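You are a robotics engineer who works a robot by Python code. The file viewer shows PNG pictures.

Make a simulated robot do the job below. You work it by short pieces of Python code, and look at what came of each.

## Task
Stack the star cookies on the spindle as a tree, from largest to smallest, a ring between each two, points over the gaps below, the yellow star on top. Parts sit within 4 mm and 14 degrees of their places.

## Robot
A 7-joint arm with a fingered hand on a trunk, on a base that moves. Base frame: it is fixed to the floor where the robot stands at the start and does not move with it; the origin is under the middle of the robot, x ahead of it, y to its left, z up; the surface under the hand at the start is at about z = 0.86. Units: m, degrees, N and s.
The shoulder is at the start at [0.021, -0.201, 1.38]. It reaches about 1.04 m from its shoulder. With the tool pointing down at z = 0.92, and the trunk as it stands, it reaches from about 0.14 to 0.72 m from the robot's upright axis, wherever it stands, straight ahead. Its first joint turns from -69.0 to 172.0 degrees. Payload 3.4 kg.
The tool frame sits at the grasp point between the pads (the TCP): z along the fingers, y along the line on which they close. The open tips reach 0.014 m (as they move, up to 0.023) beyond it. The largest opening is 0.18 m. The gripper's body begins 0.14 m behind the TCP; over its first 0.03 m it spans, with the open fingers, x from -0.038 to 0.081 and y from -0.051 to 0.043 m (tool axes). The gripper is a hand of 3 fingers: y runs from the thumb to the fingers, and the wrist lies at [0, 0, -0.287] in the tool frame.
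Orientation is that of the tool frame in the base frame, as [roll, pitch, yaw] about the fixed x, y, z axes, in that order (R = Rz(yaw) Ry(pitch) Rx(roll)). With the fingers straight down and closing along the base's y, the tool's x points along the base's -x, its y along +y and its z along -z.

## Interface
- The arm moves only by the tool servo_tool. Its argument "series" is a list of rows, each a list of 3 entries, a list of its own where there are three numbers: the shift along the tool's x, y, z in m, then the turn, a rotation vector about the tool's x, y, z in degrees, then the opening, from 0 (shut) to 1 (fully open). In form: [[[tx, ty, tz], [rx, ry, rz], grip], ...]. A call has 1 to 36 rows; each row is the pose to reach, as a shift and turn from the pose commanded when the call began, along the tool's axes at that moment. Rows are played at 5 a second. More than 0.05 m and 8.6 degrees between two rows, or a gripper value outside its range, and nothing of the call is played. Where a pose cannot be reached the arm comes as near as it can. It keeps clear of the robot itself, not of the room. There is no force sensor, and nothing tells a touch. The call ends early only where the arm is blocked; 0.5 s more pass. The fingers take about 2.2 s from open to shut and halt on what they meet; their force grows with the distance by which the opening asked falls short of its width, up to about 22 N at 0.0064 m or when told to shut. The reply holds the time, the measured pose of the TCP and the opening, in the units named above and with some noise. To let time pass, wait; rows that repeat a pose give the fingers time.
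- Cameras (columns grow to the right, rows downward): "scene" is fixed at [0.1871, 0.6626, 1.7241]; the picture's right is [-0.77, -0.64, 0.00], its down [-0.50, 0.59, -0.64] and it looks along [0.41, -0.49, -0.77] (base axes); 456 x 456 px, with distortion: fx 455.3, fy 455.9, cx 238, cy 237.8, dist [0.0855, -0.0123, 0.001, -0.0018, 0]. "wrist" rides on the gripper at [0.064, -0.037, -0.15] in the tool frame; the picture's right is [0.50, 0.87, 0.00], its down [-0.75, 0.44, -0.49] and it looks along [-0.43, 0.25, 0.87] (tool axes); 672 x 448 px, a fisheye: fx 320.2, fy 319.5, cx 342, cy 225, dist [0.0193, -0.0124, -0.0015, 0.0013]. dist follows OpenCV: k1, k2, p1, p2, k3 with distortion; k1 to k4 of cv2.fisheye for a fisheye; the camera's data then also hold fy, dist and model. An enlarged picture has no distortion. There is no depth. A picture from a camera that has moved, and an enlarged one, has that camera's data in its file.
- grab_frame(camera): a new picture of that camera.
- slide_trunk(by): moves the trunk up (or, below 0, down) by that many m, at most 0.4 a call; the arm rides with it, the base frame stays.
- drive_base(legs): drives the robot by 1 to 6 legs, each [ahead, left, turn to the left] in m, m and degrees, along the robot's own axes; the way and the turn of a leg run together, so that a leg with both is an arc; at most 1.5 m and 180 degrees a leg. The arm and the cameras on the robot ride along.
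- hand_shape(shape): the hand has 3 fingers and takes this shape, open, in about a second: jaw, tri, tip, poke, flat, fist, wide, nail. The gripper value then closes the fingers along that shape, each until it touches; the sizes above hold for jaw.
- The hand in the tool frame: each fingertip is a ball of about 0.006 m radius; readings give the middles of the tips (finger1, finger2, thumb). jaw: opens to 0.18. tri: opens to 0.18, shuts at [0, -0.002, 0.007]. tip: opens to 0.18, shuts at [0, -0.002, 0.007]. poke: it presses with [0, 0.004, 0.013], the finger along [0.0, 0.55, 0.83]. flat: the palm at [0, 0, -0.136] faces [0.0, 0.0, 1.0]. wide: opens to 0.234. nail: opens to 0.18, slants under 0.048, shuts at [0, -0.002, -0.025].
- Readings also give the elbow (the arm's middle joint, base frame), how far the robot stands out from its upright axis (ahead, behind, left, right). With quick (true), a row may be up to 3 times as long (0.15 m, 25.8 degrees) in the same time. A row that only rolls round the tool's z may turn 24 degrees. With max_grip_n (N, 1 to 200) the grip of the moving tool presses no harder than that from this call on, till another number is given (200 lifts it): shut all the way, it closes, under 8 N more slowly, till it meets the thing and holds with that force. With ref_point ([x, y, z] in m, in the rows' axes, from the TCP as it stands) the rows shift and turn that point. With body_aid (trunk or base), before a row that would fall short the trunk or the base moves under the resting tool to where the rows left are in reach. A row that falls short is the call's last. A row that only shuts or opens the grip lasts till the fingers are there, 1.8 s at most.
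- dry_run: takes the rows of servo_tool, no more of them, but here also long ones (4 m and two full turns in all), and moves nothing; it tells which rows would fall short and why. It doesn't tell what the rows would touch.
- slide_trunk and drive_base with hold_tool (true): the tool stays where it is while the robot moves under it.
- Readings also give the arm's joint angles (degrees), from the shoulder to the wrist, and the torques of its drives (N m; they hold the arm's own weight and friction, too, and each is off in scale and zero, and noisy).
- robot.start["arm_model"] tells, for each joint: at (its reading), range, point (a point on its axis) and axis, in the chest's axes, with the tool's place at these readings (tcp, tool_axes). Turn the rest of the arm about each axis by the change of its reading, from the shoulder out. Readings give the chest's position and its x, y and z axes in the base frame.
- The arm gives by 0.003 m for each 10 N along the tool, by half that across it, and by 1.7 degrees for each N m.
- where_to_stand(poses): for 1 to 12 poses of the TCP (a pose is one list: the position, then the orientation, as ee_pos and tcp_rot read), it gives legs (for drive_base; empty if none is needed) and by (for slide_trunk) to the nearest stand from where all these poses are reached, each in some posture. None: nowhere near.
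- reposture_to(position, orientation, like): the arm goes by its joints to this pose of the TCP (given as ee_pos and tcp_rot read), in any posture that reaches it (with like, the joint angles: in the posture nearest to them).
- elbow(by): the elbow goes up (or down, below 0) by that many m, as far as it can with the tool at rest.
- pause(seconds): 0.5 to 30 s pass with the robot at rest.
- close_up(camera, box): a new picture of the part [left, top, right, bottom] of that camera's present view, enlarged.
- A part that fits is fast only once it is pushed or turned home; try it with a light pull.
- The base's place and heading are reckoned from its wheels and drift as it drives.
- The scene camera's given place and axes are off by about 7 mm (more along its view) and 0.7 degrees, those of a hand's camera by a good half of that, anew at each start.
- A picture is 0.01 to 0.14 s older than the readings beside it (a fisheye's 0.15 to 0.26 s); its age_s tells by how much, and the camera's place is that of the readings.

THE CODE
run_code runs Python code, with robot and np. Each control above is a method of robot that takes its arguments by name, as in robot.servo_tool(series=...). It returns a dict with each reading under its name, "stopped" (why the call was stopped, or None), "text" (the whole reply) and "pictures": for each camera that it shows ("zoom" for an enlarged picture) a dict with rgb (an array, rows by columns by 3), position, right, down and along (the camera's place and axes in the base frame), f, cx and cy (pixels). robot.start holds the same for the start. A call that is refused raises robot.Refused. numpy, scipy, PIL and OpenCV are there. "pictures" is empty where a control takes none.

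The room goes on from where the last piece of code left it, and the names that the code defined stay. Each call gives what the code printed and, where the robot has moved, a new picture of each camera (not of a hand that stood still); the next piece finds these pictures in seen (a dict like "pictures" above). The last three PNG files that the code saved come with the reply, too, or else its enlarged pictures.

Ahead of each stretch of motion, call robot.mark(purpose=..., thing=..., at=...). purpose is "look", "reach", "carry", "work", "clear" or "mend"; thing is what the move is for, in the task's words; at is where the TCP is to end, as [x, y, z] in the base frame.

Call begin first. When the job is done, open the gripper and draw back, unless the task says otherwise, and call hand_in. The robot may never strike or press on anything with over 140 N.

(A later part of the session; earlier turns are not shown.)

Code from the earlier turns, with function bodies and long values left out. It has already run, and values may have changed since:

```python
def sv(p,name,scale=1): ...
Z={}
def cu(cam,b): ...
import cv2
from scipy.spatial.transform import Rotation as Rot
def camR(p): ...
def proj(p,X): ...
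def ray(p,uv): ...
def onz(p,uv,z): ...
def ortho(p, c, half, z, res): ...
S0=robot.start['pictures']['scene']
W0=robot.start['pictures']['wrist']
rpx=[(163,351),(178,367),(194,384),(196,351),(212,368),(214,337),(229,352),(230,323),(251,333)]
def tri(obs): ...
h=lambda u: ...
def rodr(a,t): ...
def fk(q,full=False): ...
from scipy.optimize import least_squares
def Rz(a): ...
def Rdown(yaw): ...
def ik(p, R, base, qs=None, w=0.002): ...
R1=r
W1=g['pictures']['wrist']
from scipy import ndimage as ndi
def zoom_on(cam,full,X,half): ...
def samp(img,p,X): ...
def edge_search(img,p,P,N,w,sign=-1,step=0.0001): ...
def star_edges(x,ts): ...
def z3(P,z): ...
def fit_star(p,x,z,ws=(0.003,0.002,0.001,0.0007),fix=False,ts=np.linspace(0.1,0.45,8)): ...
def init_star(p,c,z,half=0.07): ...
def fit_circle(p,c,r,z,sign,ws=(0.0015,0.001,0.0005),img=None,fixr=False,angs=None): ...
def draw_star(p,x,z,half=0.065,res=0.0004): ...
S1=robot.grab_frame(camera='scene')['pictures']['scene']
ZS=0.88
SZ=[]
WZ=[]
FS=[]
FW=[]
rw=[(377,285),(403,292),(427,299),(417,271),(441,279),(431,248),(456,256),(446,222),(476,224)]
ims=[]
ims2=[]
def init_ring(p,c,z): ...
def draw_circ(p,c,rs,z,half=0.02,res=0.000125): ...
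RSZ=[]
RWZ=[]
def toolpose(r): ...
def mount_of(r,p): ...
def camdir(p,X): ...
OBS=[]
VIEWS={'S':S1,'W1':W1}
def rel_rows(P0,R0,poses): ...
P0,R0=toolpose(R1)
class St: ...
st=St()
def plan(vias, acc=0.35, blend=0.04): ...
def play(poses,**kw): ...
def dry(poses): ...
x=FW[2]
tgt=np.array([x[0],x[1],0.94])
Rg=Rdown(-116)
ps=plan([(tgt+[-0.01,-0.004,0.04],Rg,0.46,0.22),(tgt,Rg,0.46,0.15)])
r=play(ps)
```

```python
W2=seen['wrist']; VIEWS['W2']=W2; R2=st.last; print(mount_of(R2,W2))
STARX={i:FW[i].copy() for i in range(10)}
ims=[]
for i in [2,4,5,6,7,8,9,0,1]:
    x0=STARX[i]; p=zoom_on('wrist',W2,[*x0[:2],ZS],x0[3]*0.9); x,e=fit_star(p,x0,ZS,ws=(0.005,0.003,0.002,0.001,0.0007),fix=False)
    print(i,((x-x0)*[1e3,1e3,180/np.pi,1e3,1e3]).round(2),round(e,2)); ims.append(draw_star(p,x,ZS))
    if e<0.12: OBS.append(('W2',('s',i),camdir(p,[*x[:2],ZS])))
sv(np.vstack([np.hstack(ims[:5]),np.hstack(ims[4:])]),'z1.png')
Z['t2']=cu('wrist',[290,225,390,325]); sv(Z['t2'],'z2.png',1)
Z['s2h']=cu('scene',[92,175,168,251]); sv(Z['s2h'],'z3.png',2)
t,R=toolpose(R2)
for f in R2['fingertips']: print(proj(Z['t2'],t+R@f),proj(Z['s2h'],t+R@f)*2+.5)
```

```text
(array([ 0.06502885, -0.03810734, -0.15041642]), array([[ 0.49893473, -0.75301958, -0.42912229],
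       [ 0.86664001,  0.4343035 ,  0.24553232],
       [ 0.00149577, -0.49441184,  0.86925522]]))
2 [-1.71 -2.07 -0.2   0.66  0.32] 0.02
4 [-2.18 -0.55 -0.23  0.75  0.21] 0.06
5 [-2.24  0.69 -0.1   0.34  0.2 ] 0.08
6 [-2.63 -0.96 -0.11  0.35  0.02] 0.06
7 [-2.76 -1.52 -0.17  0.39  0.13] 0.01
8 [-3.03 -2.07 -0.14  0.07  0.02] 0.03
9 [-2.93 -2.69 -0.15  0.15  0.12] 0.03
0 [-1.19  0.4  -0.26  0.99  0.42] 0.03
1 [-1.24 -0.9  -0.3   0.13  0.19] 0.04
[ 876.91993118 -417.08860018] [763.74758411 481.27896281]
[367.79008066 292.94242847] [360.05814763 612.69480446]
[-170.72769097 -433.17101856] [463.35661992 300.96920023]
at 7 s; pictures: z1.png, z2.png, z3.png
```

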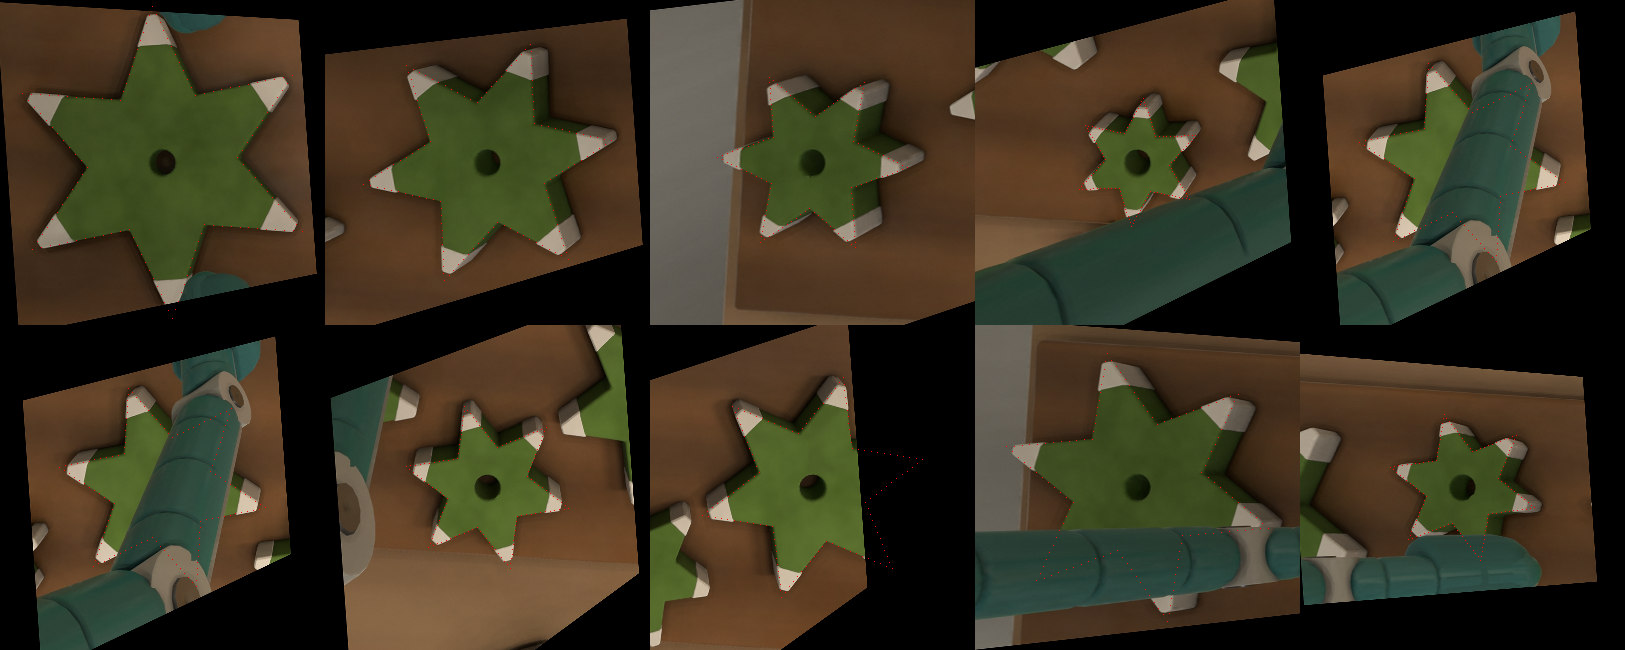

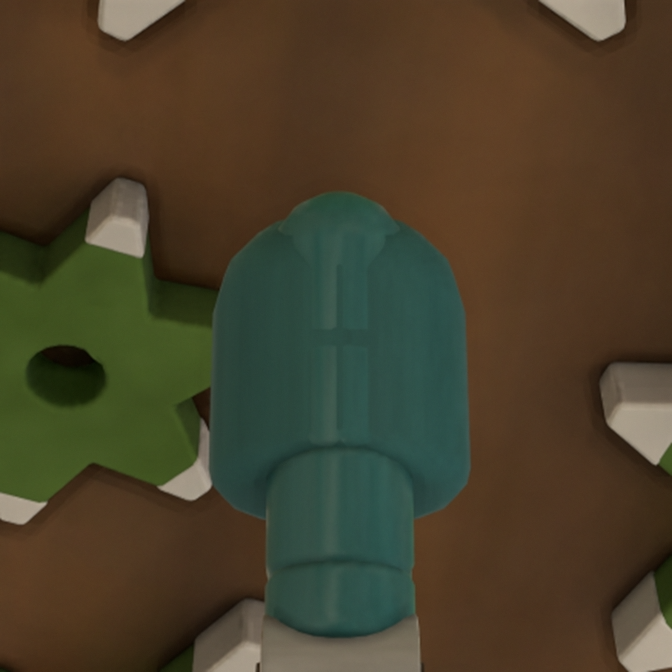

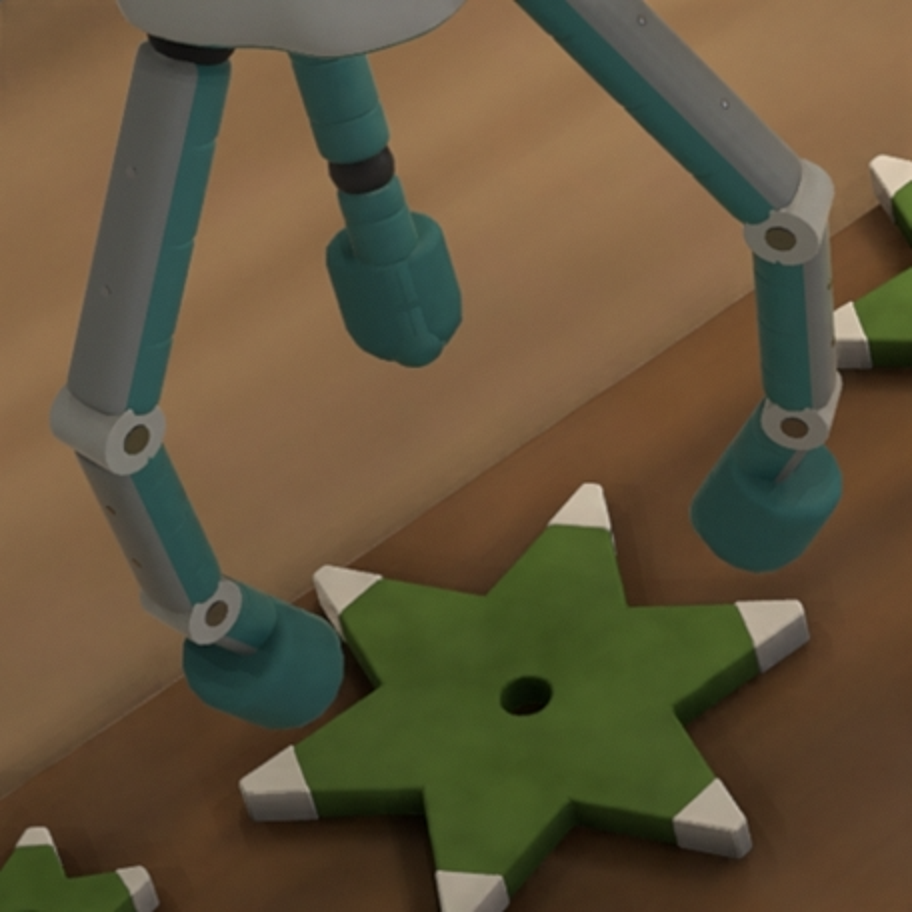

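```python
MS=[mount_of(robot.start,W0),mount_of(R1,W1),mount_of(R2,W2)]
def mount(): return np.mean([m[0] for m in MS],0),Rot.from_matrix([m[1] for m in MS]).mean().as_matrix()
def tcp_from(p):
    mt,mR=mount(); R=camR(p)@mR.T; U,_,Vt=np.linalg.svd(R); R=U@Vt; return p['position']-R@mt,R
def ball_fit(p,uv0,dist,angs,rad=0.006,w=10):
    # silhouette arc of a ball in the picture -> centre pixel
    img=p['rgb'].astype(float); img=ndi.gaussian_filter(img[...,2]+0.5*img[...,1]-1.5*img[...,0],1.0)
    rp=p['f']*rad/dist; c=np.array(uv0,float); N=np.c_[np.cos(np.radians(angs)),np.sin(np.radians(angs))]
    for _ in range(4):
        s=np.arange(-w,w,0.25); X=c+N[:,None,:]*(rp+s)[None,:,None]; v=ndi.map_coordinates(img,[X[...,1],X[...,0]],order=1)
        k=(-ndi.gaussian_filter1d(v,3,axis=1,order=1)).argmax(1); E=X[np.arange(len(N)),k]
        c=least_squares(lambda y:np.linalg.norm(E-y,axis=1)-rp,c,loss='soft_l1').x
        fr=least_squares(lambda y:np.linalg.norm(E-y[:2],axis=1)-y[2],[*c,rp],loss='soft_l1').x
    return c,rp,fr
mt,mR=mount()
TOBS=[]
for nm,p,rr,uv,an in (('W2',Z['t2'],R2,(340,258),np.arange(-135,-44,3)),('W1',Z['wb'],R1,(518,565),np.arange(-130,-49,3))):
    f=np.array(rr['fingertips'][1]); dist=np.linalg.norm(f-mt); c,rp,fr=ball_fit(p,uv,dist,an,w=8); print(nm,c,rp,fr); TOBS.append((nm,f,ray(p,c)@camR(p),rr))
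f=np.array(R2['fingertips'][2]); t,R=tcp_from(W2); dist=np.linalg.norm(t+R@f-S1['position'])
c,rp,fr=ball_fit(Z['s2h'],(207,167),dist,np.arange(30,140,4),w=4); print(c,rp,fr)
SOBS=[(t+R@f,ray(Z['s2h'],c)@camR(Z['s2h']))]
def bundle(verbose=True):
    keys=sorted({k for _,k,_ in OBS},key=str); wv=[v for v in VIEWS if v!='S']; mt,mR=mount()
    X0=[]
    for k in keys:
        v,_,d=[o for o in OBS if o[1]==k][-1]; p=VIEWS[v]; dd=camR(p)@d; z=PZ0.get(k,0.88); X0.append(p['position']+dd*(z-p['position'][2])/dd[2])
    X0=np.array(X0); ki={k:i for i,k in enumerate(keys)}; vi={v:i for i,v in enumerate(wv)}
    def cams(x):
        C={'S':(VIEWS['S']['position']+x[0:3],camR(VIEWS['S'])@Rot.from_rotvec(x[3:6]).as_matrix())}
        for v in wv:
            p=VIEWS[v]; e=x[14+6*vi[v]:20+6*vi[v]]; R=camR(p)
            C[v]=(p['position']+R@x[6:9]+e[:3]+0.15*np.cross(e[3:],[0,0,1]),Rot.from_rotvec(e[3:]).as_matrix()@R@Rot.from_rotvec(x[9:12]).as_matrix())
        return C
    n0=14+6*len(wv)
    def f(x):
        C=cams(x); X=x[n0:].reshape(-1,3); out=[]
        for v,k,d in OBS:
            o,R=C[v]; q=(X[ki[k]]-o)@R; n=np.linalg.norm(q); out.append((q-d*n)/0.00015)
        Rm=mR@Rot.from_rotvec(x[9:12]).as_matrix(); om=mt+mR@x[6:9]
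        for v,fp,d,_ in TOBS:
            q=(fp-om)@Rm; out.append((q-d*np.linalg.norm(q))/0.0005)
        for Xp,d in SOBS:
            q=(Xp-C['S'][0])@C['S'][1]; out.append((q-d*np.linalg.norm(q))/0.0007)
        out+= [x[0:3]/0.015,x[3:6]/0.015,x[6:9]/0.003,x[9:12]/0.006]
        for v in wv: e=x[14+6*vi[v]:20+6*vi[v]]; out+=[e[:3]/0.0003,e[3:]/0.001]
        for k in keys:
            if k[0]=='s': out.append([(X[ki[k],2]-x[12])/0.0001])
            if k[0]=='r': out.append([(X[ki[k],2]-x[13])/0.0001])
        return np.concatenate(out)
    x=np.r_[np.zeros(12),0.88,0.88,np.zeros(6*len(wv)),X0.ravel()]
    s=least_squares(f,x,loss='soft_l1',f_scale=2,x_scale=1e-3); x=s.x; sd=np.sqrt(np.diag(np.linalg.pinv(s.jac.T@s.jac)))
    st.cal=x[:12].copy(); st.X={k:x[n0:].reshape(-1,3)[ki[k]] for k in keys}; st.zs,st.zr=x[12],x[13]
    if verbose:
        print('rms',np.sqrt(np.mean(s.fun**2)).round(2),'max',np.abs(s.fun).max().round(1)); print('scene',(x[:3]*1e3).round(1),np.degrees(x[3:6]).round(2),'wrist',(x[6:9]*1e3).round(1),(sd[6:9]*1e3).round(1),np.degrees(x[9:12]).round(2),np.degrees(sd[9:12]).round(2))
        print('z stars, rings',x[12:14].round(4),(sd[12:14]*1e3).round(1)); print('view res',[(v,(x[14+6*vi[v]:17+6*vi[v]]*1e3).round(1).tolist(),np.degrees(x[17+6*vi[v]:20+6*vi[v]]).round(2).tolist()) for v in wv])
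PZ0={}
def cal(p):
    q=dict(p); R=camR(p)
    if np.linalg.norm(p['position']-S0['position'])<1e-3: q['position']=p['position']+st.cal[:3]; R=R@Rot.from_rotvec(st.cal[3:6]).as_matrix()
    else: q['position']=p['position']+R@st.cal[6:9]; R=R@Rot.from_rotvec(st.cal[9:12]).as_matrix()
    q['right'],q['down'],q['along']=R.T; return q
bundle()
for k,v in st.X.items(): print(k,v.round(4))
```

```text
W2 [338.64682459 253.15317616] 61.98370634030392 [338.63119691 260.46899645  68.7619616 ]
W1 [517.52269498 563.5185183 ] 20.658910949408178 [517.53724528 564.27556574  21.36113871]
[206.61442229 168.7638717 ] 14.48393016854743 [206.10702164 165.46117502  17.49229401]
rms 0.46 max 2.1
scene [ 7.9 -3.2 -4.4] [0.17 0.55 0.6 ] wrist [1.7 6.3 4.9] [0.5 0.5 0.9] [0.15 0.06 0.3 ] [0.07 0.1  0.14]
z stars, rings [0.882  0.8805] [0.9 0.9]
view res [('W1', [0.4, -0.0, 0.4], [0.01, -0.01, -0.1]), ('W2', [-0.3, 0.2, -0.5], [-0.03, 0.01, 0.09])]
('r', 0) [0.5677 0.4358 0.8805]
('r', 1) [0.5222 0.4411 0.8805]
('r', 2) [0.4767 0.4463 0.8805]
('r', 3) [0.517  0.3955 0.8805]
('r', 4) [0.4716 0.4007 0.8805]
('r', 5) [0.5117 0.35   0.8805]
('r', 6) [0.4663 0.3552 0.8805]
('r', 7) [0.5065 0.3045 0.8805]
('r', 8) [0.4585 0.296  0.8805]
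('s', 0) [0.8556 0.4573 0.882 ]
('s', 1) [0.8673 0.3637 0.882 ]
('s', 2) [0.8363 0.2609 0.882 ]
('s', 3) [0.8379 0.1073 0.882 ]
('s', 4) [0.7537 0.3811 0.8819]
('s', 5) [0.7254 0.4809 0.882 ]
('s', 6) [0.6804 0.3291 0.8819]
('s', 7) [0.7106 0.2593 0.882 ]
('s', 8) [0.6733 0.194  0.882 ]
('s', 9) [0.7065 0.124  0.882 ]
at 7 s; pictures: none, as the robot has not moved
```

```python
TOBS=[]; RB=0.0064
for nm,p,rr,uv,an in (('W2',Z['t2'],R2,(340,258),np.arange(-135,-44,3)),('W1',Z['wb'],R1,(518,565),np.arange(-130,-49,3))):
    f=np.array(rr['fingertips'][1]); dist=np.linalg.norm(f-mt); c,rp,fr=ball_fit(p,uv,dist,an,rad=RB,w=8); TOBS.append((nm,f,ray(p,c)@camR(p),rr))
f=np.array(R2['fingertips'][2]); t,R=tcp_from(W2); dist=np.linalg.norm(t+R@f-S1['position'])
c,rp,fr=ball_fit(Z['s2h'],(207,167),dist,np.arange(30,140,4),rad=RB,w=4)
SOBS=[(t+R@f,ray(Z['s2h'],c)@camR(Z['s2h']))]
bundle()
def plane_view(p,o,e1,e2,rng1,rng2,res=0.0001,grid=0.005):
    a=np.arange(*rng1,res); b=np.arange(*rng2,res); X=o+a[None,:,None]*e1+b[:,None,None]*e2
    uv=proj(p,X).astype(np.float32); im=cv2.remap(p['rgb'],uv[...,0],uv[...,1],cv2.INTER_CUBIC).copy()
    for ga in np.arange(np.ceil(rng1[0]/grid)*grid,rng1[1],grid):
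        for gb in np.arange(np.ceil(rng2[0]/grid)*grid,rng2[1],grid):
            cv2.circle(im,(int(round((ga-rng1[0])/res)),int(round((gb-rng2[0])/res))),3 if abs(ga)<1e-6 or abs(gb)<1e-6 else 1,(255,255,0),-1)
    return im
ims=[]
for k in (0,1):
    f=np.array(R2['fingertips'][k]); er=np.r_[f[:2],0]/np.linalg.norm(f[:2])
    im=plane_view(cal(Z['s2h']),t+R@f,R@er,R[:,2],(-0.015,0.045),(-0.07,0.025)); cv2.circle(im,(150,700),64,(255,0,0),1); ims.append(im)
    d=(t+R@f-cal(Z['s2h'])['position']); d/=np.linalg.norm(d); print('view dir in finger frame (radial, side, z)',d@R@er,d@np.cross(R[:,2],R@er),d@R[:,2])
sv(np.hstack(ims),'z1.png')
# star side wall
X=st.X[('s',2)]; a=np.radians(3.9+180); tip=X+0.057*np.array([np.cos(a),np.sin(a),0])
x=np.array([*X[:2],np.radians(3.9),0.061,0.0294]); x,e=fit_star(cal(Z['s2h']),x,st.zs); print(x,e)
P,N=star_edges(x,[0,1]); ims=[]
for j in range(12):
    V,T=P[2*j],P[2*j+1]; n=N[2*j]; d=S1['position'][:2]-V; d/=np.linalg.norm(d)
    if n@d>0.8:
        e1=np.r_[(T-V)/np.linalg.norm(T-V),0]; ims.append(plane_view(cal(Z['s2h']),np.r_[V,st.zs],e1,np.array([0,0,-1.]),(-0.002,0.04),(-0.005,0.02),res=0.00007))
sv(np.vstack(ims),'z2.png')
```

```text
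rms 0.47 max 2.0
scene [ 7.9 -3.2 -5. ] [0.16 0.55 0.6 ] wrist [1.6 6.  5.4] [0.5 0.5 0.9] [0.15 0.06 0.31] [0.07 0.1  0.14]
z stars, rings [0.8814 0.8799] [0.9 0.9]
view res [('W1', [0.4, -0.0, 0.4], [0.01, -0.01, -0.1]), ('W2', [-0.3, 0.2, -0.5], [-0.03, 0.01, 0.09])]
view dir in finger frame (radial, side, z) -0.24847240901674725 -0.6414462260207842 0.7258155420498421
view dir in finger frame (radial, side, z) -0.3814040258483208 0.5671808177729962 0.7299567720194445
[0.83623906 0.26101912 0.06247933 0.0609195  0.02945843] 0.0509068130673765
at 7 s; pictures: z1.png, z2.png
```

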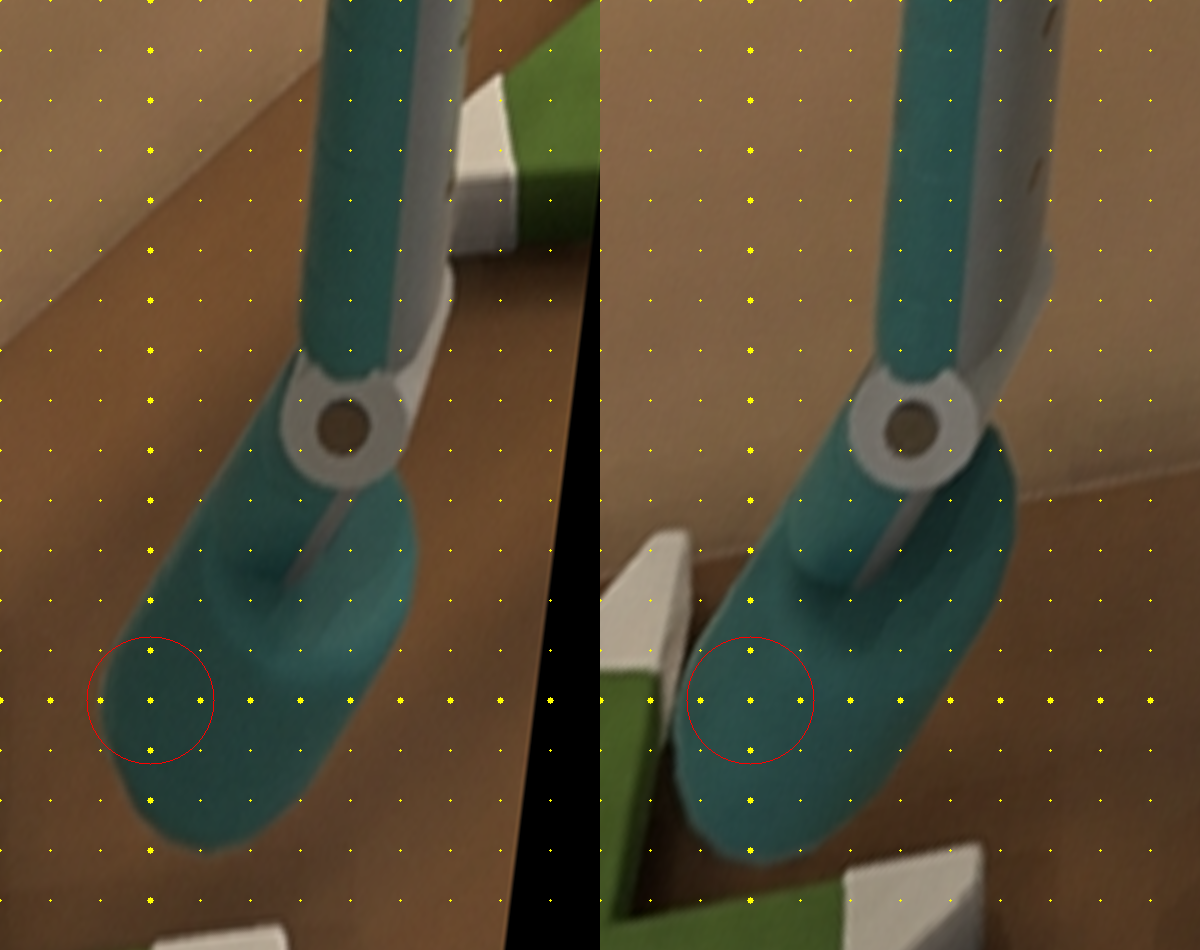

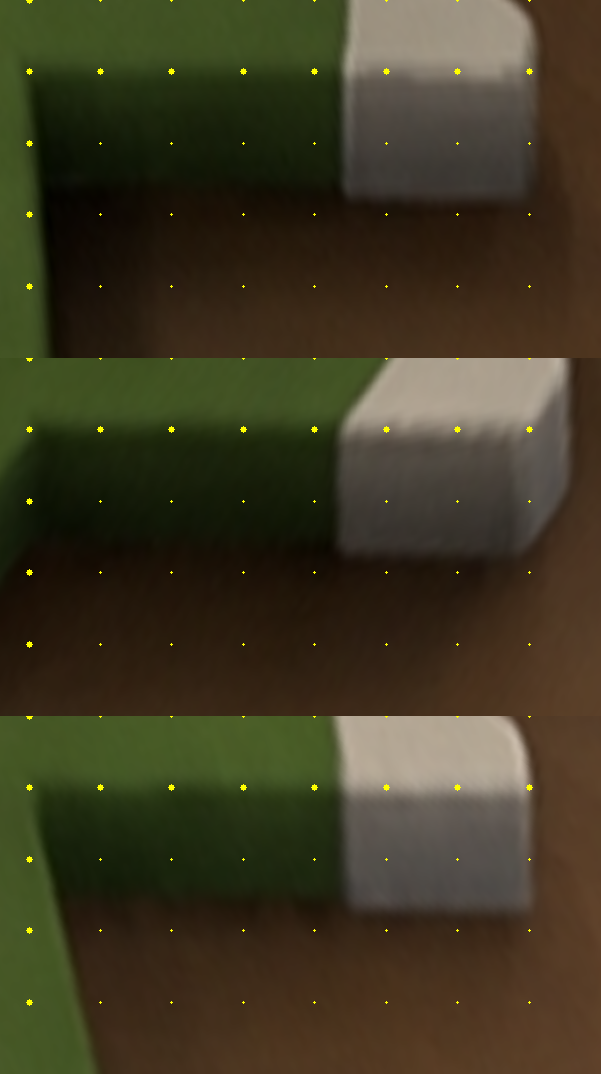

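```python
print(tcp_from(W2)[0],Rot.from_matrix(tcp_from(W2)[1]).as_euler('xyz',degrees=True))
X=st.X[('s',2)]; tgt=np.array([X[0]+0.0005,X[1]-0.0003,0.8882]); Rg=Rdown(-116.4)
ps=plan([(tgt+[0,0,0.02],Rg,0.425,0.12,0.012),(tgt,Rg,0.42,0.04)])
robot.mark(purpose='reach',thing='largest star cookie',at=tgt.tolist())
r=play(ps); print(r['joint torques'])
W3=robot.grab_frame(camera='wrist')['pictures']['wrist']; print(tcp_from(W3)[0],Rot.from_matrix(tcp_from(W3)[1]).as_euler('xyz',degrees=True)); print(mount_of(r,W3))
Z['t3']=cu('wrist',[290,210,390,310]); sv(Z['t3'],'z1.png',1)
Z['s3h']=cu('scene',[98,192,174,268]); sv(Z['s3h'],'z2.png',2)
Z['t3b']=cu('wrist',[220,90,470,300]); sv(Z['t3b'],'z3.png',1.3)
```

```text
[0.84074685 0.25799027 0.94071529] [ 179.85995373   -0.30163962 -115.81221368]
5 rows t 8.4 stopped None pos [0.8353 0.2605 0.8924] err mm [-1.5 -0.1  4.2] rot [179.8, -0.3, -116.4] gap 0.0762
  tips [[0.0384, 0.021, 0.006], [-0.0373, 0.0224, 0.0065], [0.0005, -0.0454, 0.0074]] q [69.6, 60.2, -90.4, 87.5, 80.3, -71.5, -49.7] elbow [0.8139, -0.0871, 1.3038]
  EXTRA {"joints allow a turn about the tool's z of": [220.0, -120.0]}
[16.13, 3.49, 5.84, 0.63, -0.47, 0.19, 0.38]
[0.83443861 0.26100412 0.89060287] [ 179.78695935   -0.35583757 -116.3683404 ]
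(array([ 0.06519484, -0.03681771, -0.1484901 ]), array([[ 4.99613070e-01, -7.53931421e-01, -4.26596879e-01],
       [ 8.66312529e-01,  4.35084401e-01,  2.45427368e-01],
       [ 5.39920260e-04, -4.92138595e-01,  8.70540281e-01]]))
at 8 s; pictures: scene, wrist, z1.png, z2.png, z3.png
```

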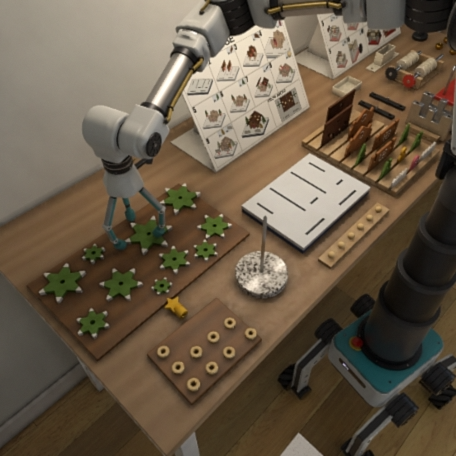

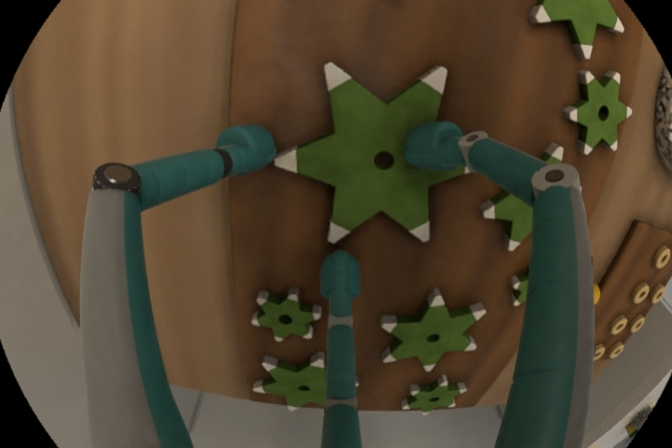

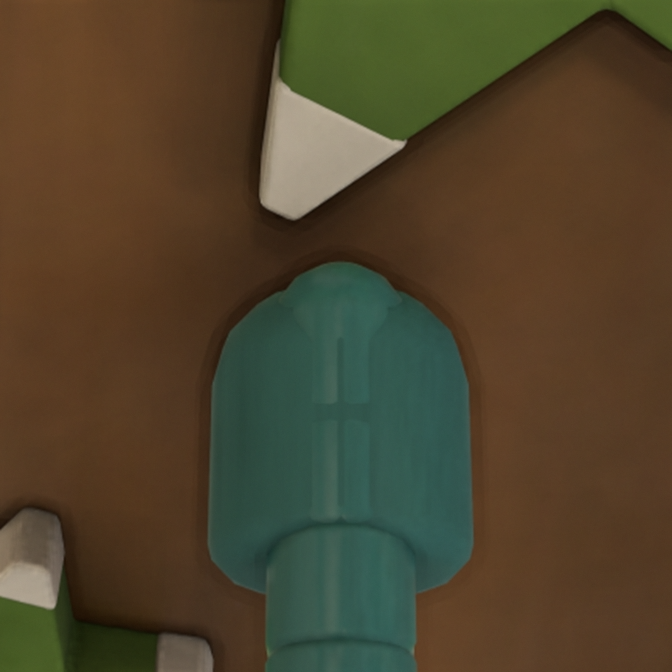

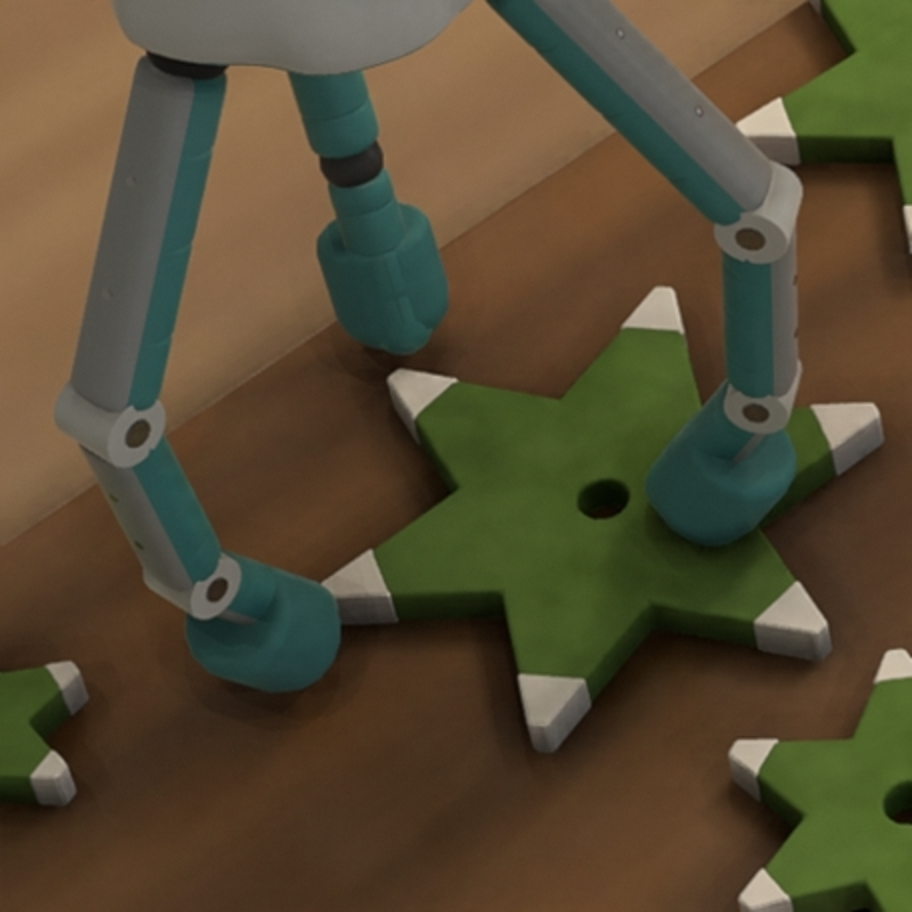

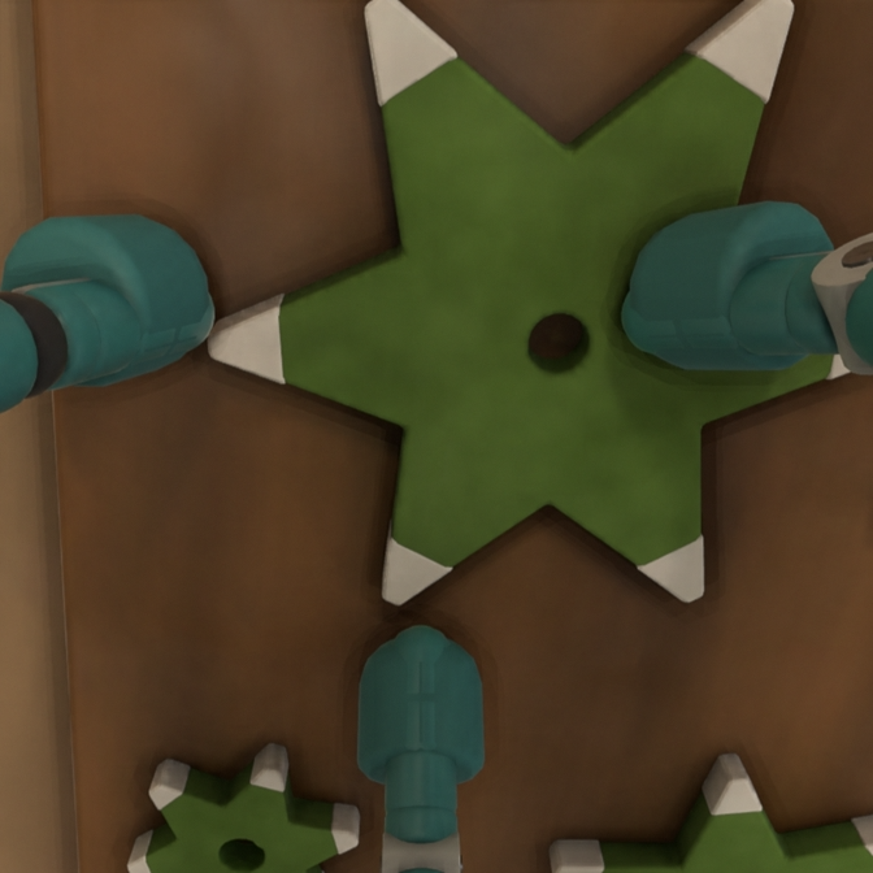

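```python
R3=r; W3=seen['wrist']; S3=seen['scene']; print(tcp_from(W3)[0])
c=onz(cal(S3),(148,234),st.zs); p=cal(Z['s3h']); x,e=fit_star(p,[c[0],c[1],np.radians(3),0.061,0.0295],st.zs,ws=(0.005,0.003,0.002,0.001,0.0007)); print('scene',x*[1,1,180/np.pi,1,1],e); a=draw_star(p,x,st.zs)
p=cal(Z['t3b']); x,e=fit_star(p,x,st.zs); print('wrist',x*[1,1,180/np.pi,1,1],e); b=draw_star(p,x,st.zs); xnew=x.copy()
for i in range(10):
    STARX[i]=np.r_[st.X[('s',i)][:2],FW[i][2]-np.radians(0.3),FW[i][3:]*0.99]
    if i==2: continue
    p=cal(zoom_on('scene',cal(S3),[*STARX[i][:2],st.zs],STARX[i][3])); x,e=fit_star(p,STARX[i],st.zs); print(i,((x-STARX[i])*[1e3,1e3,180/np.pi,1e3,1e3]).round(2),round(e,2))
sv(np.hstack([a,b]),'z1.png',1.5)
```

```text
[0.83443861 0.26100412 0.89060287]
scene [0.81178252 0.24353172 3.7257179  0.06081612 0.02945456] 0.05562006856959432
wrist [0.81206912 0.24259062 3.56858711 0.06005733 0.02898719] 0.02414171762817091
0 [-0.04  0.02 -0.06 -0.4  -0.  ] 0.05
1 [-0.04 -0.09 -0.29  0.1  -0.05] 0.05
3 [ 0.05  0.07 -0.05  0.07  0.09] 0.05
4 [-0.03  0.13 -0.11 -0.12 -0.09] 0.04
5 [-0.03 -0.02 -0.22 -0.27 -0.05] 0.03
6 [-0.08  0.09 -0.19 -0.45 -0.05] 0.07
7 [ 0.07  0.05 -0.1  -0.23 -0.07] 0.05
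8 [-0.03 -0.01 -0.13 -0.13 -0.  ] 0.03
9 [ 0.    0.    0.01 -0.12  0.04] 0.06
at 8 s; pictures: z1.png
```

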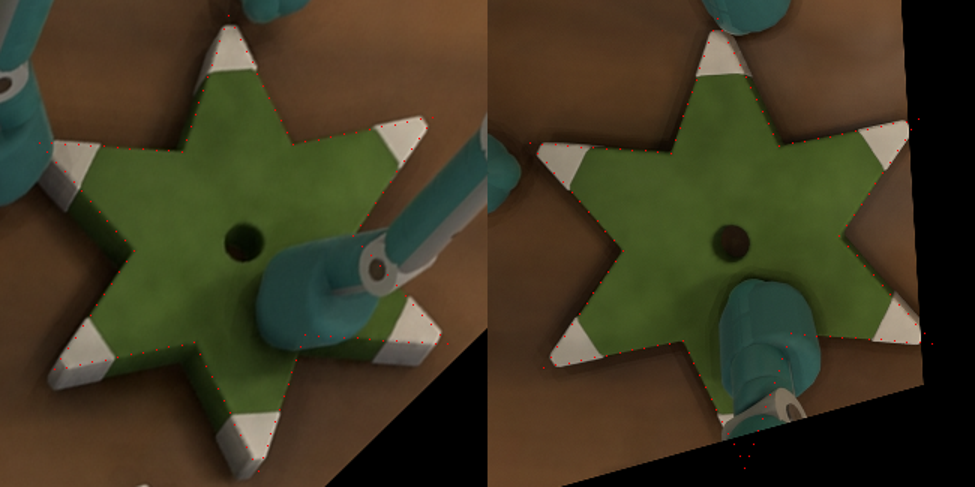

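```python
STARX[2]=np.array([0.8119,0.2433,np.radians(3.65),0.0609,0.02945])
tgt=np.array([STARX[2][0]+0.0008,STARX[2][1]-0.0002,0.8882]); Rg=Rdown(-116.35)
ps=plan([(st.P+[0,0,0.024],Rg,0.42,0.08,0.008),(tgt+[0,0,0.024],Rg,0.42,0.08,0.008),(tgt,Rg,0.42,0.04)])
robot.mark(purpose='mend',thing='largest star cookie',at=tgt.tolist())
r=play(ps); print(r['joint torques'])
W4=robot.grab_frame(camera='wrist')['pictures']['wrist']; print(tcp_from(W4)[0],Rot.from_matrix(tcp_from(W4)[1]).as_euler('xyz',degrees=True)); print(mount_of(r,W4)[0])
Z['t4']=cu('wrist',[290,210,390,310]); sv(Z['t4'],'z1.png',1)
Z['s4h']=cu('scene',[110,194,186,270]); sv(Z['s4h'],'z2.png',2)
Z['t4b']=cu('wrist',[220,60,470,300]); sv(Z['t4b'],'z3.png',1.3)
for p in (Z['s4h'],Z['t4b']):
    x,e=fit_star(cal(p),STARX[2],st.zs); print(x*[1,1,180/np.pi,1,1],e)
```

```text
7 rows t 10.2 stopped None pos [0.81   0.2432 0.8891] err mm [-2.7  0.1  0.9] rot [180.0, -0.1, -116.4] gap 0.0764
  tips [[0.0388, 0.0238, 0.0064], [-0.0373, 0.0224, 0.0065], [0.0005, -0.0454, 0.0074]] q [69.1, 62.7, -91.8, 94.6, 77.9, -70.7, -44.4] elbow [0.8224, -0.1052, 1.3024]
  EXTRA {"joints allow a turn about the tool's z of": [220.0, -120.0]}
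[16.99, 4.05, 8.22, 1.57, -0.7, 0.05, 0.37]
[0.81001381 0.24338153 0.88817753] [ 179.94680728   -0.19567014 -116.22569796]
[ 0.0649035  -0.03800598 -0.14938695]
[0.81182631 0.24347289 3.75795919 0.06107615 0.02931693] 0.05229703474486649
[0.8108362  0.24100434 3.756982   0.05990075 0.02887519] 0.0462453184871256
at 10 s; pictures: scene, wrist, z1.png, z2.png, z3.png
```

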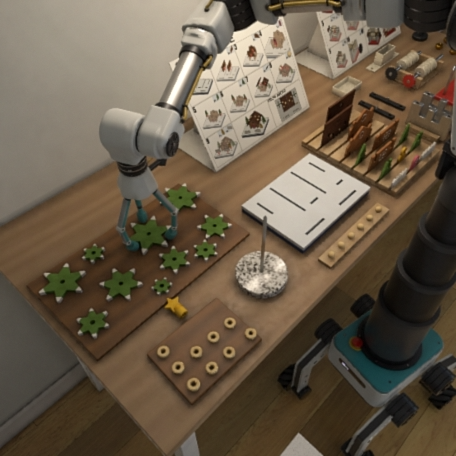

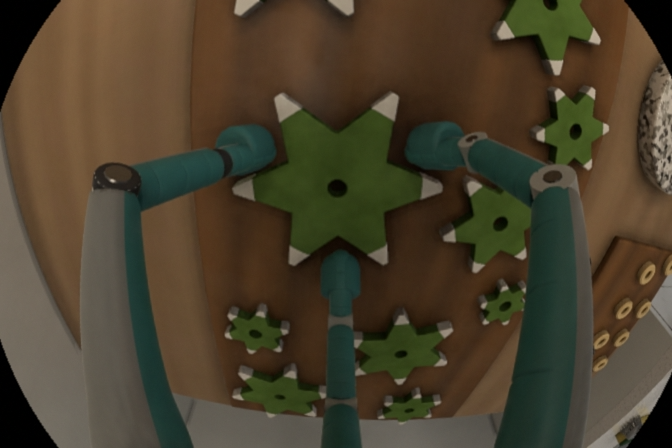

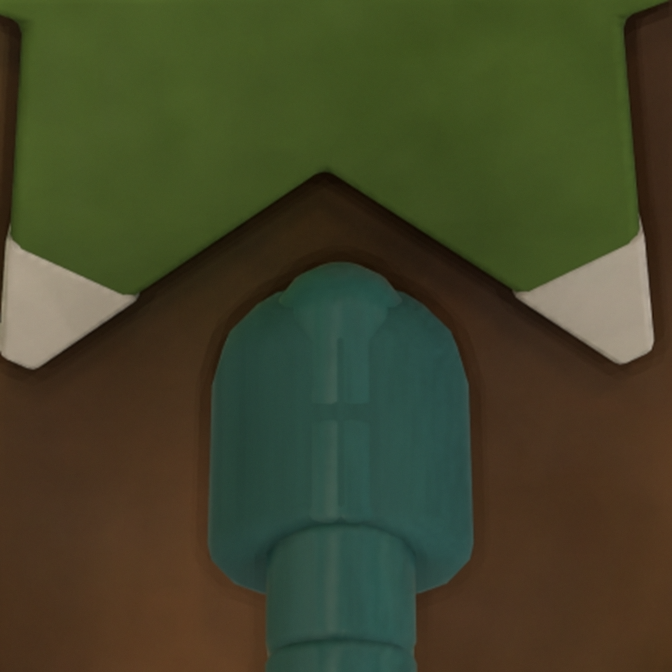

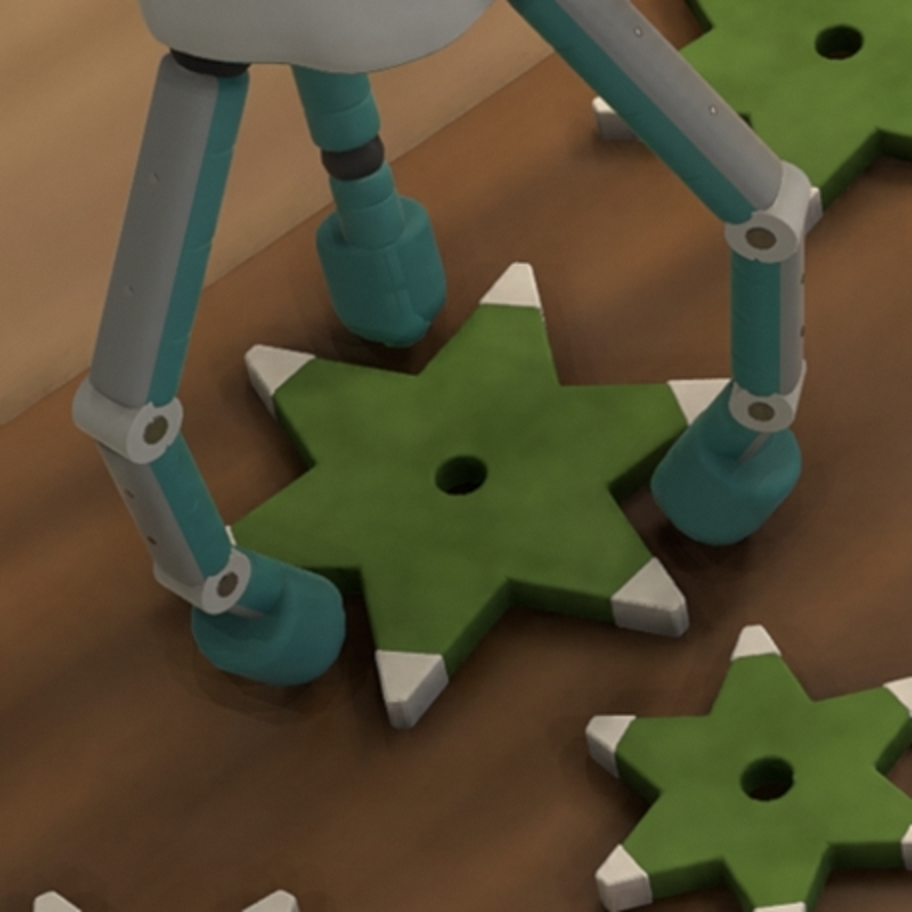

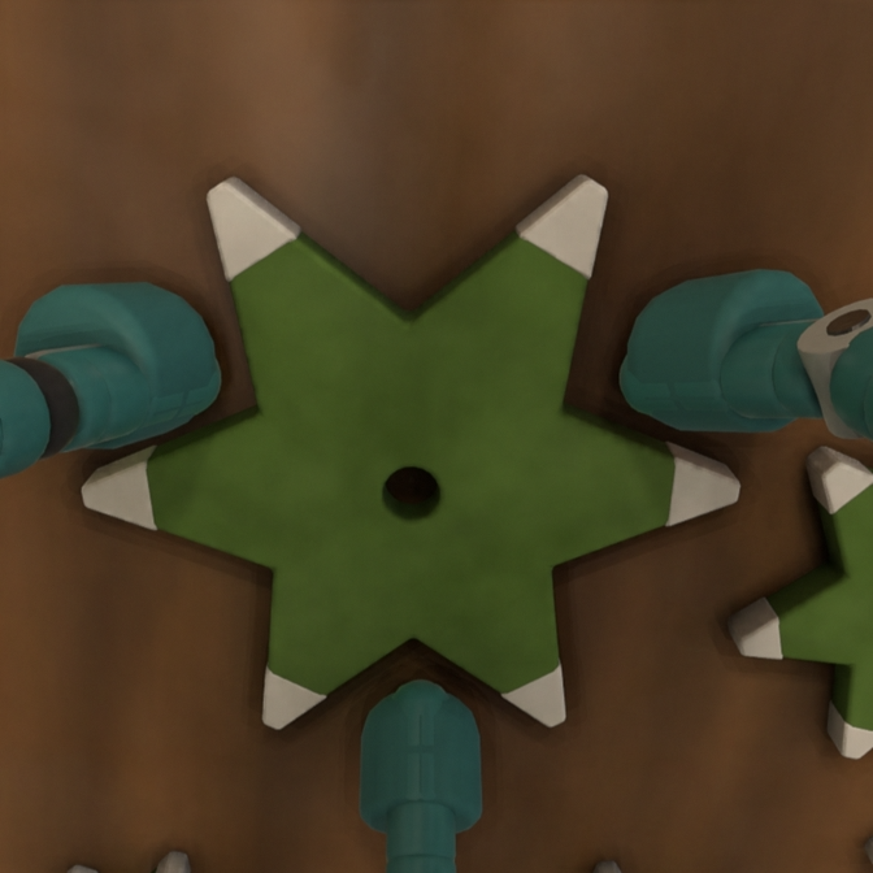

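```python
R4=r; W4=seen['wrist']; VIEWS['W4']=W4; MS+= [mount_of(R3,W3),mount_of(R4,W4)]
def star_obs(view,key,p,x,z,pts=True):
    OBS.append((view,key,camdir(p,[*x[:2],z])))
    if pts:
        for k in range(6):
            a=x[2]+np.pi/6+k*np.pi/3; OBS.append((view,('s',key[1],k),camdir(p,[x[0]+x[4]*np.cos(a),x[1]+x[4]*np.sin(a),z])))
def look_stars(view,full,ids,maxe=0.1):
    for i in ids:
        x0=STARX[i]; p=cal(zoom_on('wrist',cal(full),[*x0[:2],st.zs],x0[3])); x,e=fit_star(p,x0,st.zs); hc,e2=fit_circle(p,x[:2],0.0052,st.zs,1)
        print(view,i,((x-x0)*[1e3,1e3,180/np.pi,1e3,1e3]).round(2),round(e,2),((hc[:2]-x[:2])*1e3).round(2))
        if e<maxe and np.abs(hc[:2]-x[:2]).max()<0.0004: star_obs(view,('s',i if i!=2 else 12),p,x,st.zs,False)
look_stars('W4',W4,[2,0,1,4,5,6,7,8])
p=cal(Z['s4h']); x,e=fit_star(p,STARX[2],st.zs); star_obs('S',('s',12),p,x,st.zs,False)
for i in (7,8,5,6):
    pass
f=np.array(R4['fingertips'][1]); c,rp,fr=ball_fit(Z['t4'],(340,328),np.linalg.norm(f-mount()[0]),np.arange(-135,-44,3),rad=RB,w=8); print(c,rp,fr); TOBS.append(('W4',f,ray(Z['t4'],c)@camR(Z['t4']),R4))
import inspect
src=inspect.getsource(bundle) if False else None
```

```text
W4 2 [-1.09 -2.28  0.12 -1.03 -0.57] 0.03 [0.02 0.02]
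W4 0 [-1.68 -6.03 -0.05 -0.96 -0.34] 0.08 [0.01 0.16]
W4 1 [-1.89 -4.21 -0.14 -0.7  -0.21] 0.05 [0.02 0.02]
W4 4 [ 0.11 -4.78 -0.08 -1.02 -0.41] 0.07 [-0.01  0.06]
W4 5 [-1.04 -1.25  5.2   8.28  1.4 ] 0.07 [1.52 0.72]
W4 6 [ 1.74 -4.01 -0.16 -0.55 -0.24] 0.04 [-0.06  0.07]
W4 7 [ 0.99 -2.56 -0.14 -0.91 -0.41] 0.03 [ 0.   -0.01]
W4 8 [ 1.6  -1.34 -0.04 -0.61 -0.31] 0.02 [-0.02  0.01]
[339.82947676 330.40417944] 68.01858370732185 [339.82843607 330.57665668  68.17407278]
at 10 s; pictures: 111_zoom.png, 112_zoom.png, 113_zoom.png
```

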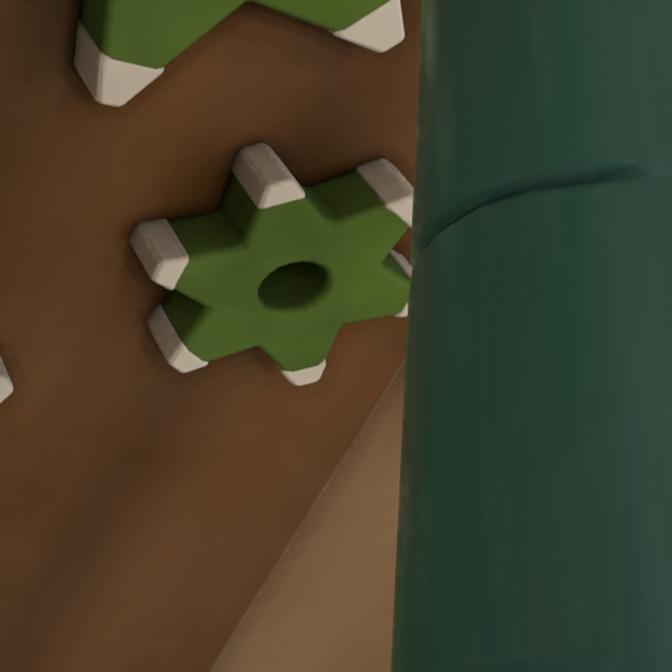

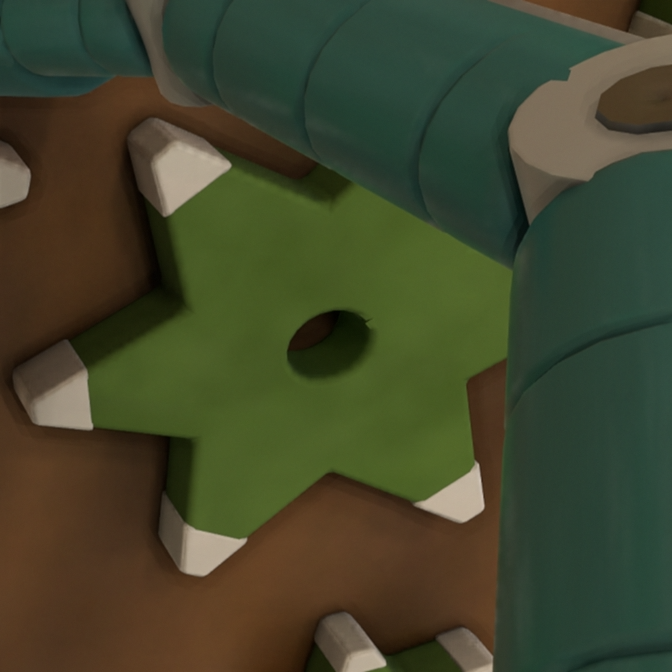

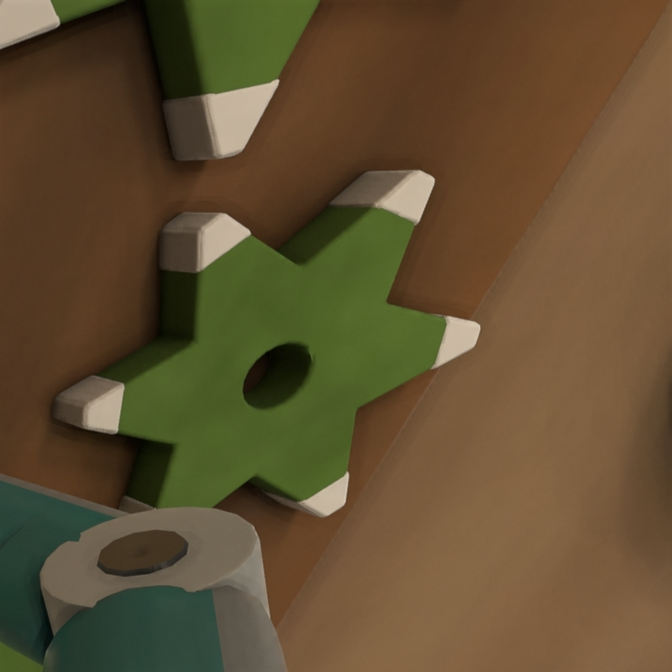

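```python
from scipy.sparse import lil_matrix
def bundle(verbose=True,show=4):
    keys=sorted({k for _,k,_ in OBS},key=str); wv=[v for v in VIEWS if v!='S']; mt,mR=mount()
    X0=[]
    for k in keys:
        if k in st.X: X0.append(st.X[k]); continue
        v,_,d=[o for o in OBS if o[1]==k][-1]; p=cal(VIEWS[v]); dd=camR(p)@d; z=PZ0.get(k,0.88); X0.append(p['position']+dd*(z-p['position'][2])/dd[2])
    X0=np.array(X0); ki={k:i for i,k in enumerate(keys)}; vi={v:i for i,v in enumerate(wv)}; allv=['S']+wv
    ov=np.array([allv.index(o[0]) for o in OBS]); ok=np.array([ki[o[1]] for o in OBS]); od=np.array([o[2] for o in OBS])
    GP=np.array([VIEWS[v]['position'] for v in wv]); GR=np.array([camR(VIEWS[v]) for v in wv]); n0=14+6*len(wv)
    si=[ki[k] for k in keys if k[0]=='s']; ri=[ki[k] for k in keys if k[0]=='r']
    def cams(x):
        e=x[14:n0].reshape(-1,6)
        O=GP+GR@x[6:9]+e[:,:3]+0.15*np.cross(e[:,3:],[0,0,1]); R=Rot.from_rotvec(e[:,3:]).as_matrix()@GR@Rot.from_rotvec(x[9:12]).as_matrix()
        return np.vstack([VIEWS['S']['position']+x[:3],O]),np.concatenate([(camR(VIEWS['S'])@Rot.from_rotvec(x[3:6]).as_matrix())[None],R])
    def f(x):
        O,R=cams(x); X=x[n0:].reshape(-1,3); q=np.einsum('ni,nij->nj',X[ok]-O[ov],R[ov]); out=[((q-od*np.linalg.norm(q,axis=1)[:,None])/0.00015).ravel()]
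        Rm=mR@Rot.from_rotvec(x[9:12]).as_matrix(); om=mt+mR@x[6:9]
        for v,fp,d,_ in TOBS:
            q=(fp-om)@Rm; out.append((q-d*np.linalg.norm(q))/0.0003)
        for Xp,d in SOBS:
            q=(Xp-O[0])@R[0]; out.append((q-d*np.linalg.norm(q))/0.001)
        e=x[14:n0].reshape(-1,6)
        out+= [x[0:3]/0.015,x[3:6]/0.015,x[6:9]/0.004,x[9:12]/0.006,(e[:,:3]/0.0007).ravel(),(e[:,3:]/0.0015).ravel(),(X[si,2]-x[12])/0.0001,(X[ri,2]-x[13])/0.0001]
        return np.concatenate(out)
    x=np.r_[st.cal,st.zs,st.zr,np.zeros(6*len(wv)),X0.ravel()]
    s=least_squares(f,x,loss='soft_l1',f_scale=2,x_scale=1e-3); x=s.x; sd=np.sqrt(np.diag(np.linalg.pinv(s.jac.T@s.jac)))
    st.cal=x[:12].copy(); st.X={k:x[n0:].reshape(-1,3)[ki[k]] for k in keys}; st.zs,st.zr=x[12],x[13]
    O,R=cams(x); st.cams={v:(O[i],R[i]) for i,v in enumerate(allv)}
    if verbose:
        print('rms',np.sqrt(np.mean(s.fun**2)).round(2),'max',np.abs(s.fun).max().round(1)); print('scene',(x[:3]*1e3).round(1),np.degrees(x[3:6]).round(2),'wrist',(x[6:9]*1e3).round(1),(sd[6:9]*1e3).round(1),np.degrees(x[9:12]).round(2),np.degrees(sd[9:12]).round(2))
        print('z stars, rings',x[12:14].round(4),(sd[12:14]*1e3).round(1)); print('view res',[(v,(x[14+6*vi[v]:17+6*vi[v]]*1e3).round(1).tolist(),np.degrees(x[17+6*vi[v]:20+6*vi[v]]).round(2).tolist()) for v in wv[-show:]])
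def tcp_true(v):
    o,R=st.cams[v]; mt,mR=mount(); Rm=mR@Rot.from_rotvec(st.cal[9:12]).as_matrix(); om=mt+mR@st.cal[6:9]; Rt=R@Rm.T; return o-Rt@om,Rt
bundle()
for v in ('W1','W2','W4'): print(v,tcp_true(v)[0].round(4))
print(st.X[('s',12)],mount()[0])
```

```text
rms 0.45 max 3.4
scene [ 3.7 -1.2 -0.7] [0.18 0.56 0.6 ] wrist [1.2 5.8 3.1] [0.5 0.4 1.2] [0.14 0.18 0.36] [0.07 0.13 0.19]
z stars, rings [0.8802 0.8792] [1.2 1.2]
view res [('W1', [-0.2, -0.3, 0.5], [-0.02, 0.01, -0.1]), ('W2', [-0.2, 0.2, -2.4], [-0.04, -0.01, 0.1]), ('W4', [0.8, 0.9, 0.7], [0.02, 0.01, 0.01])]
W1 [0.6894 0.2012 1.1155]
W2 [0.8406 0.258  0.9388]
W4 [0.8109 0.2441 0.8895]
[0.81172256 0.24237966 0.88021264] [ 0.06528383 -0.03760725 -0.14971639]
at 10 s; pictures: none, as the robot has not moved
```

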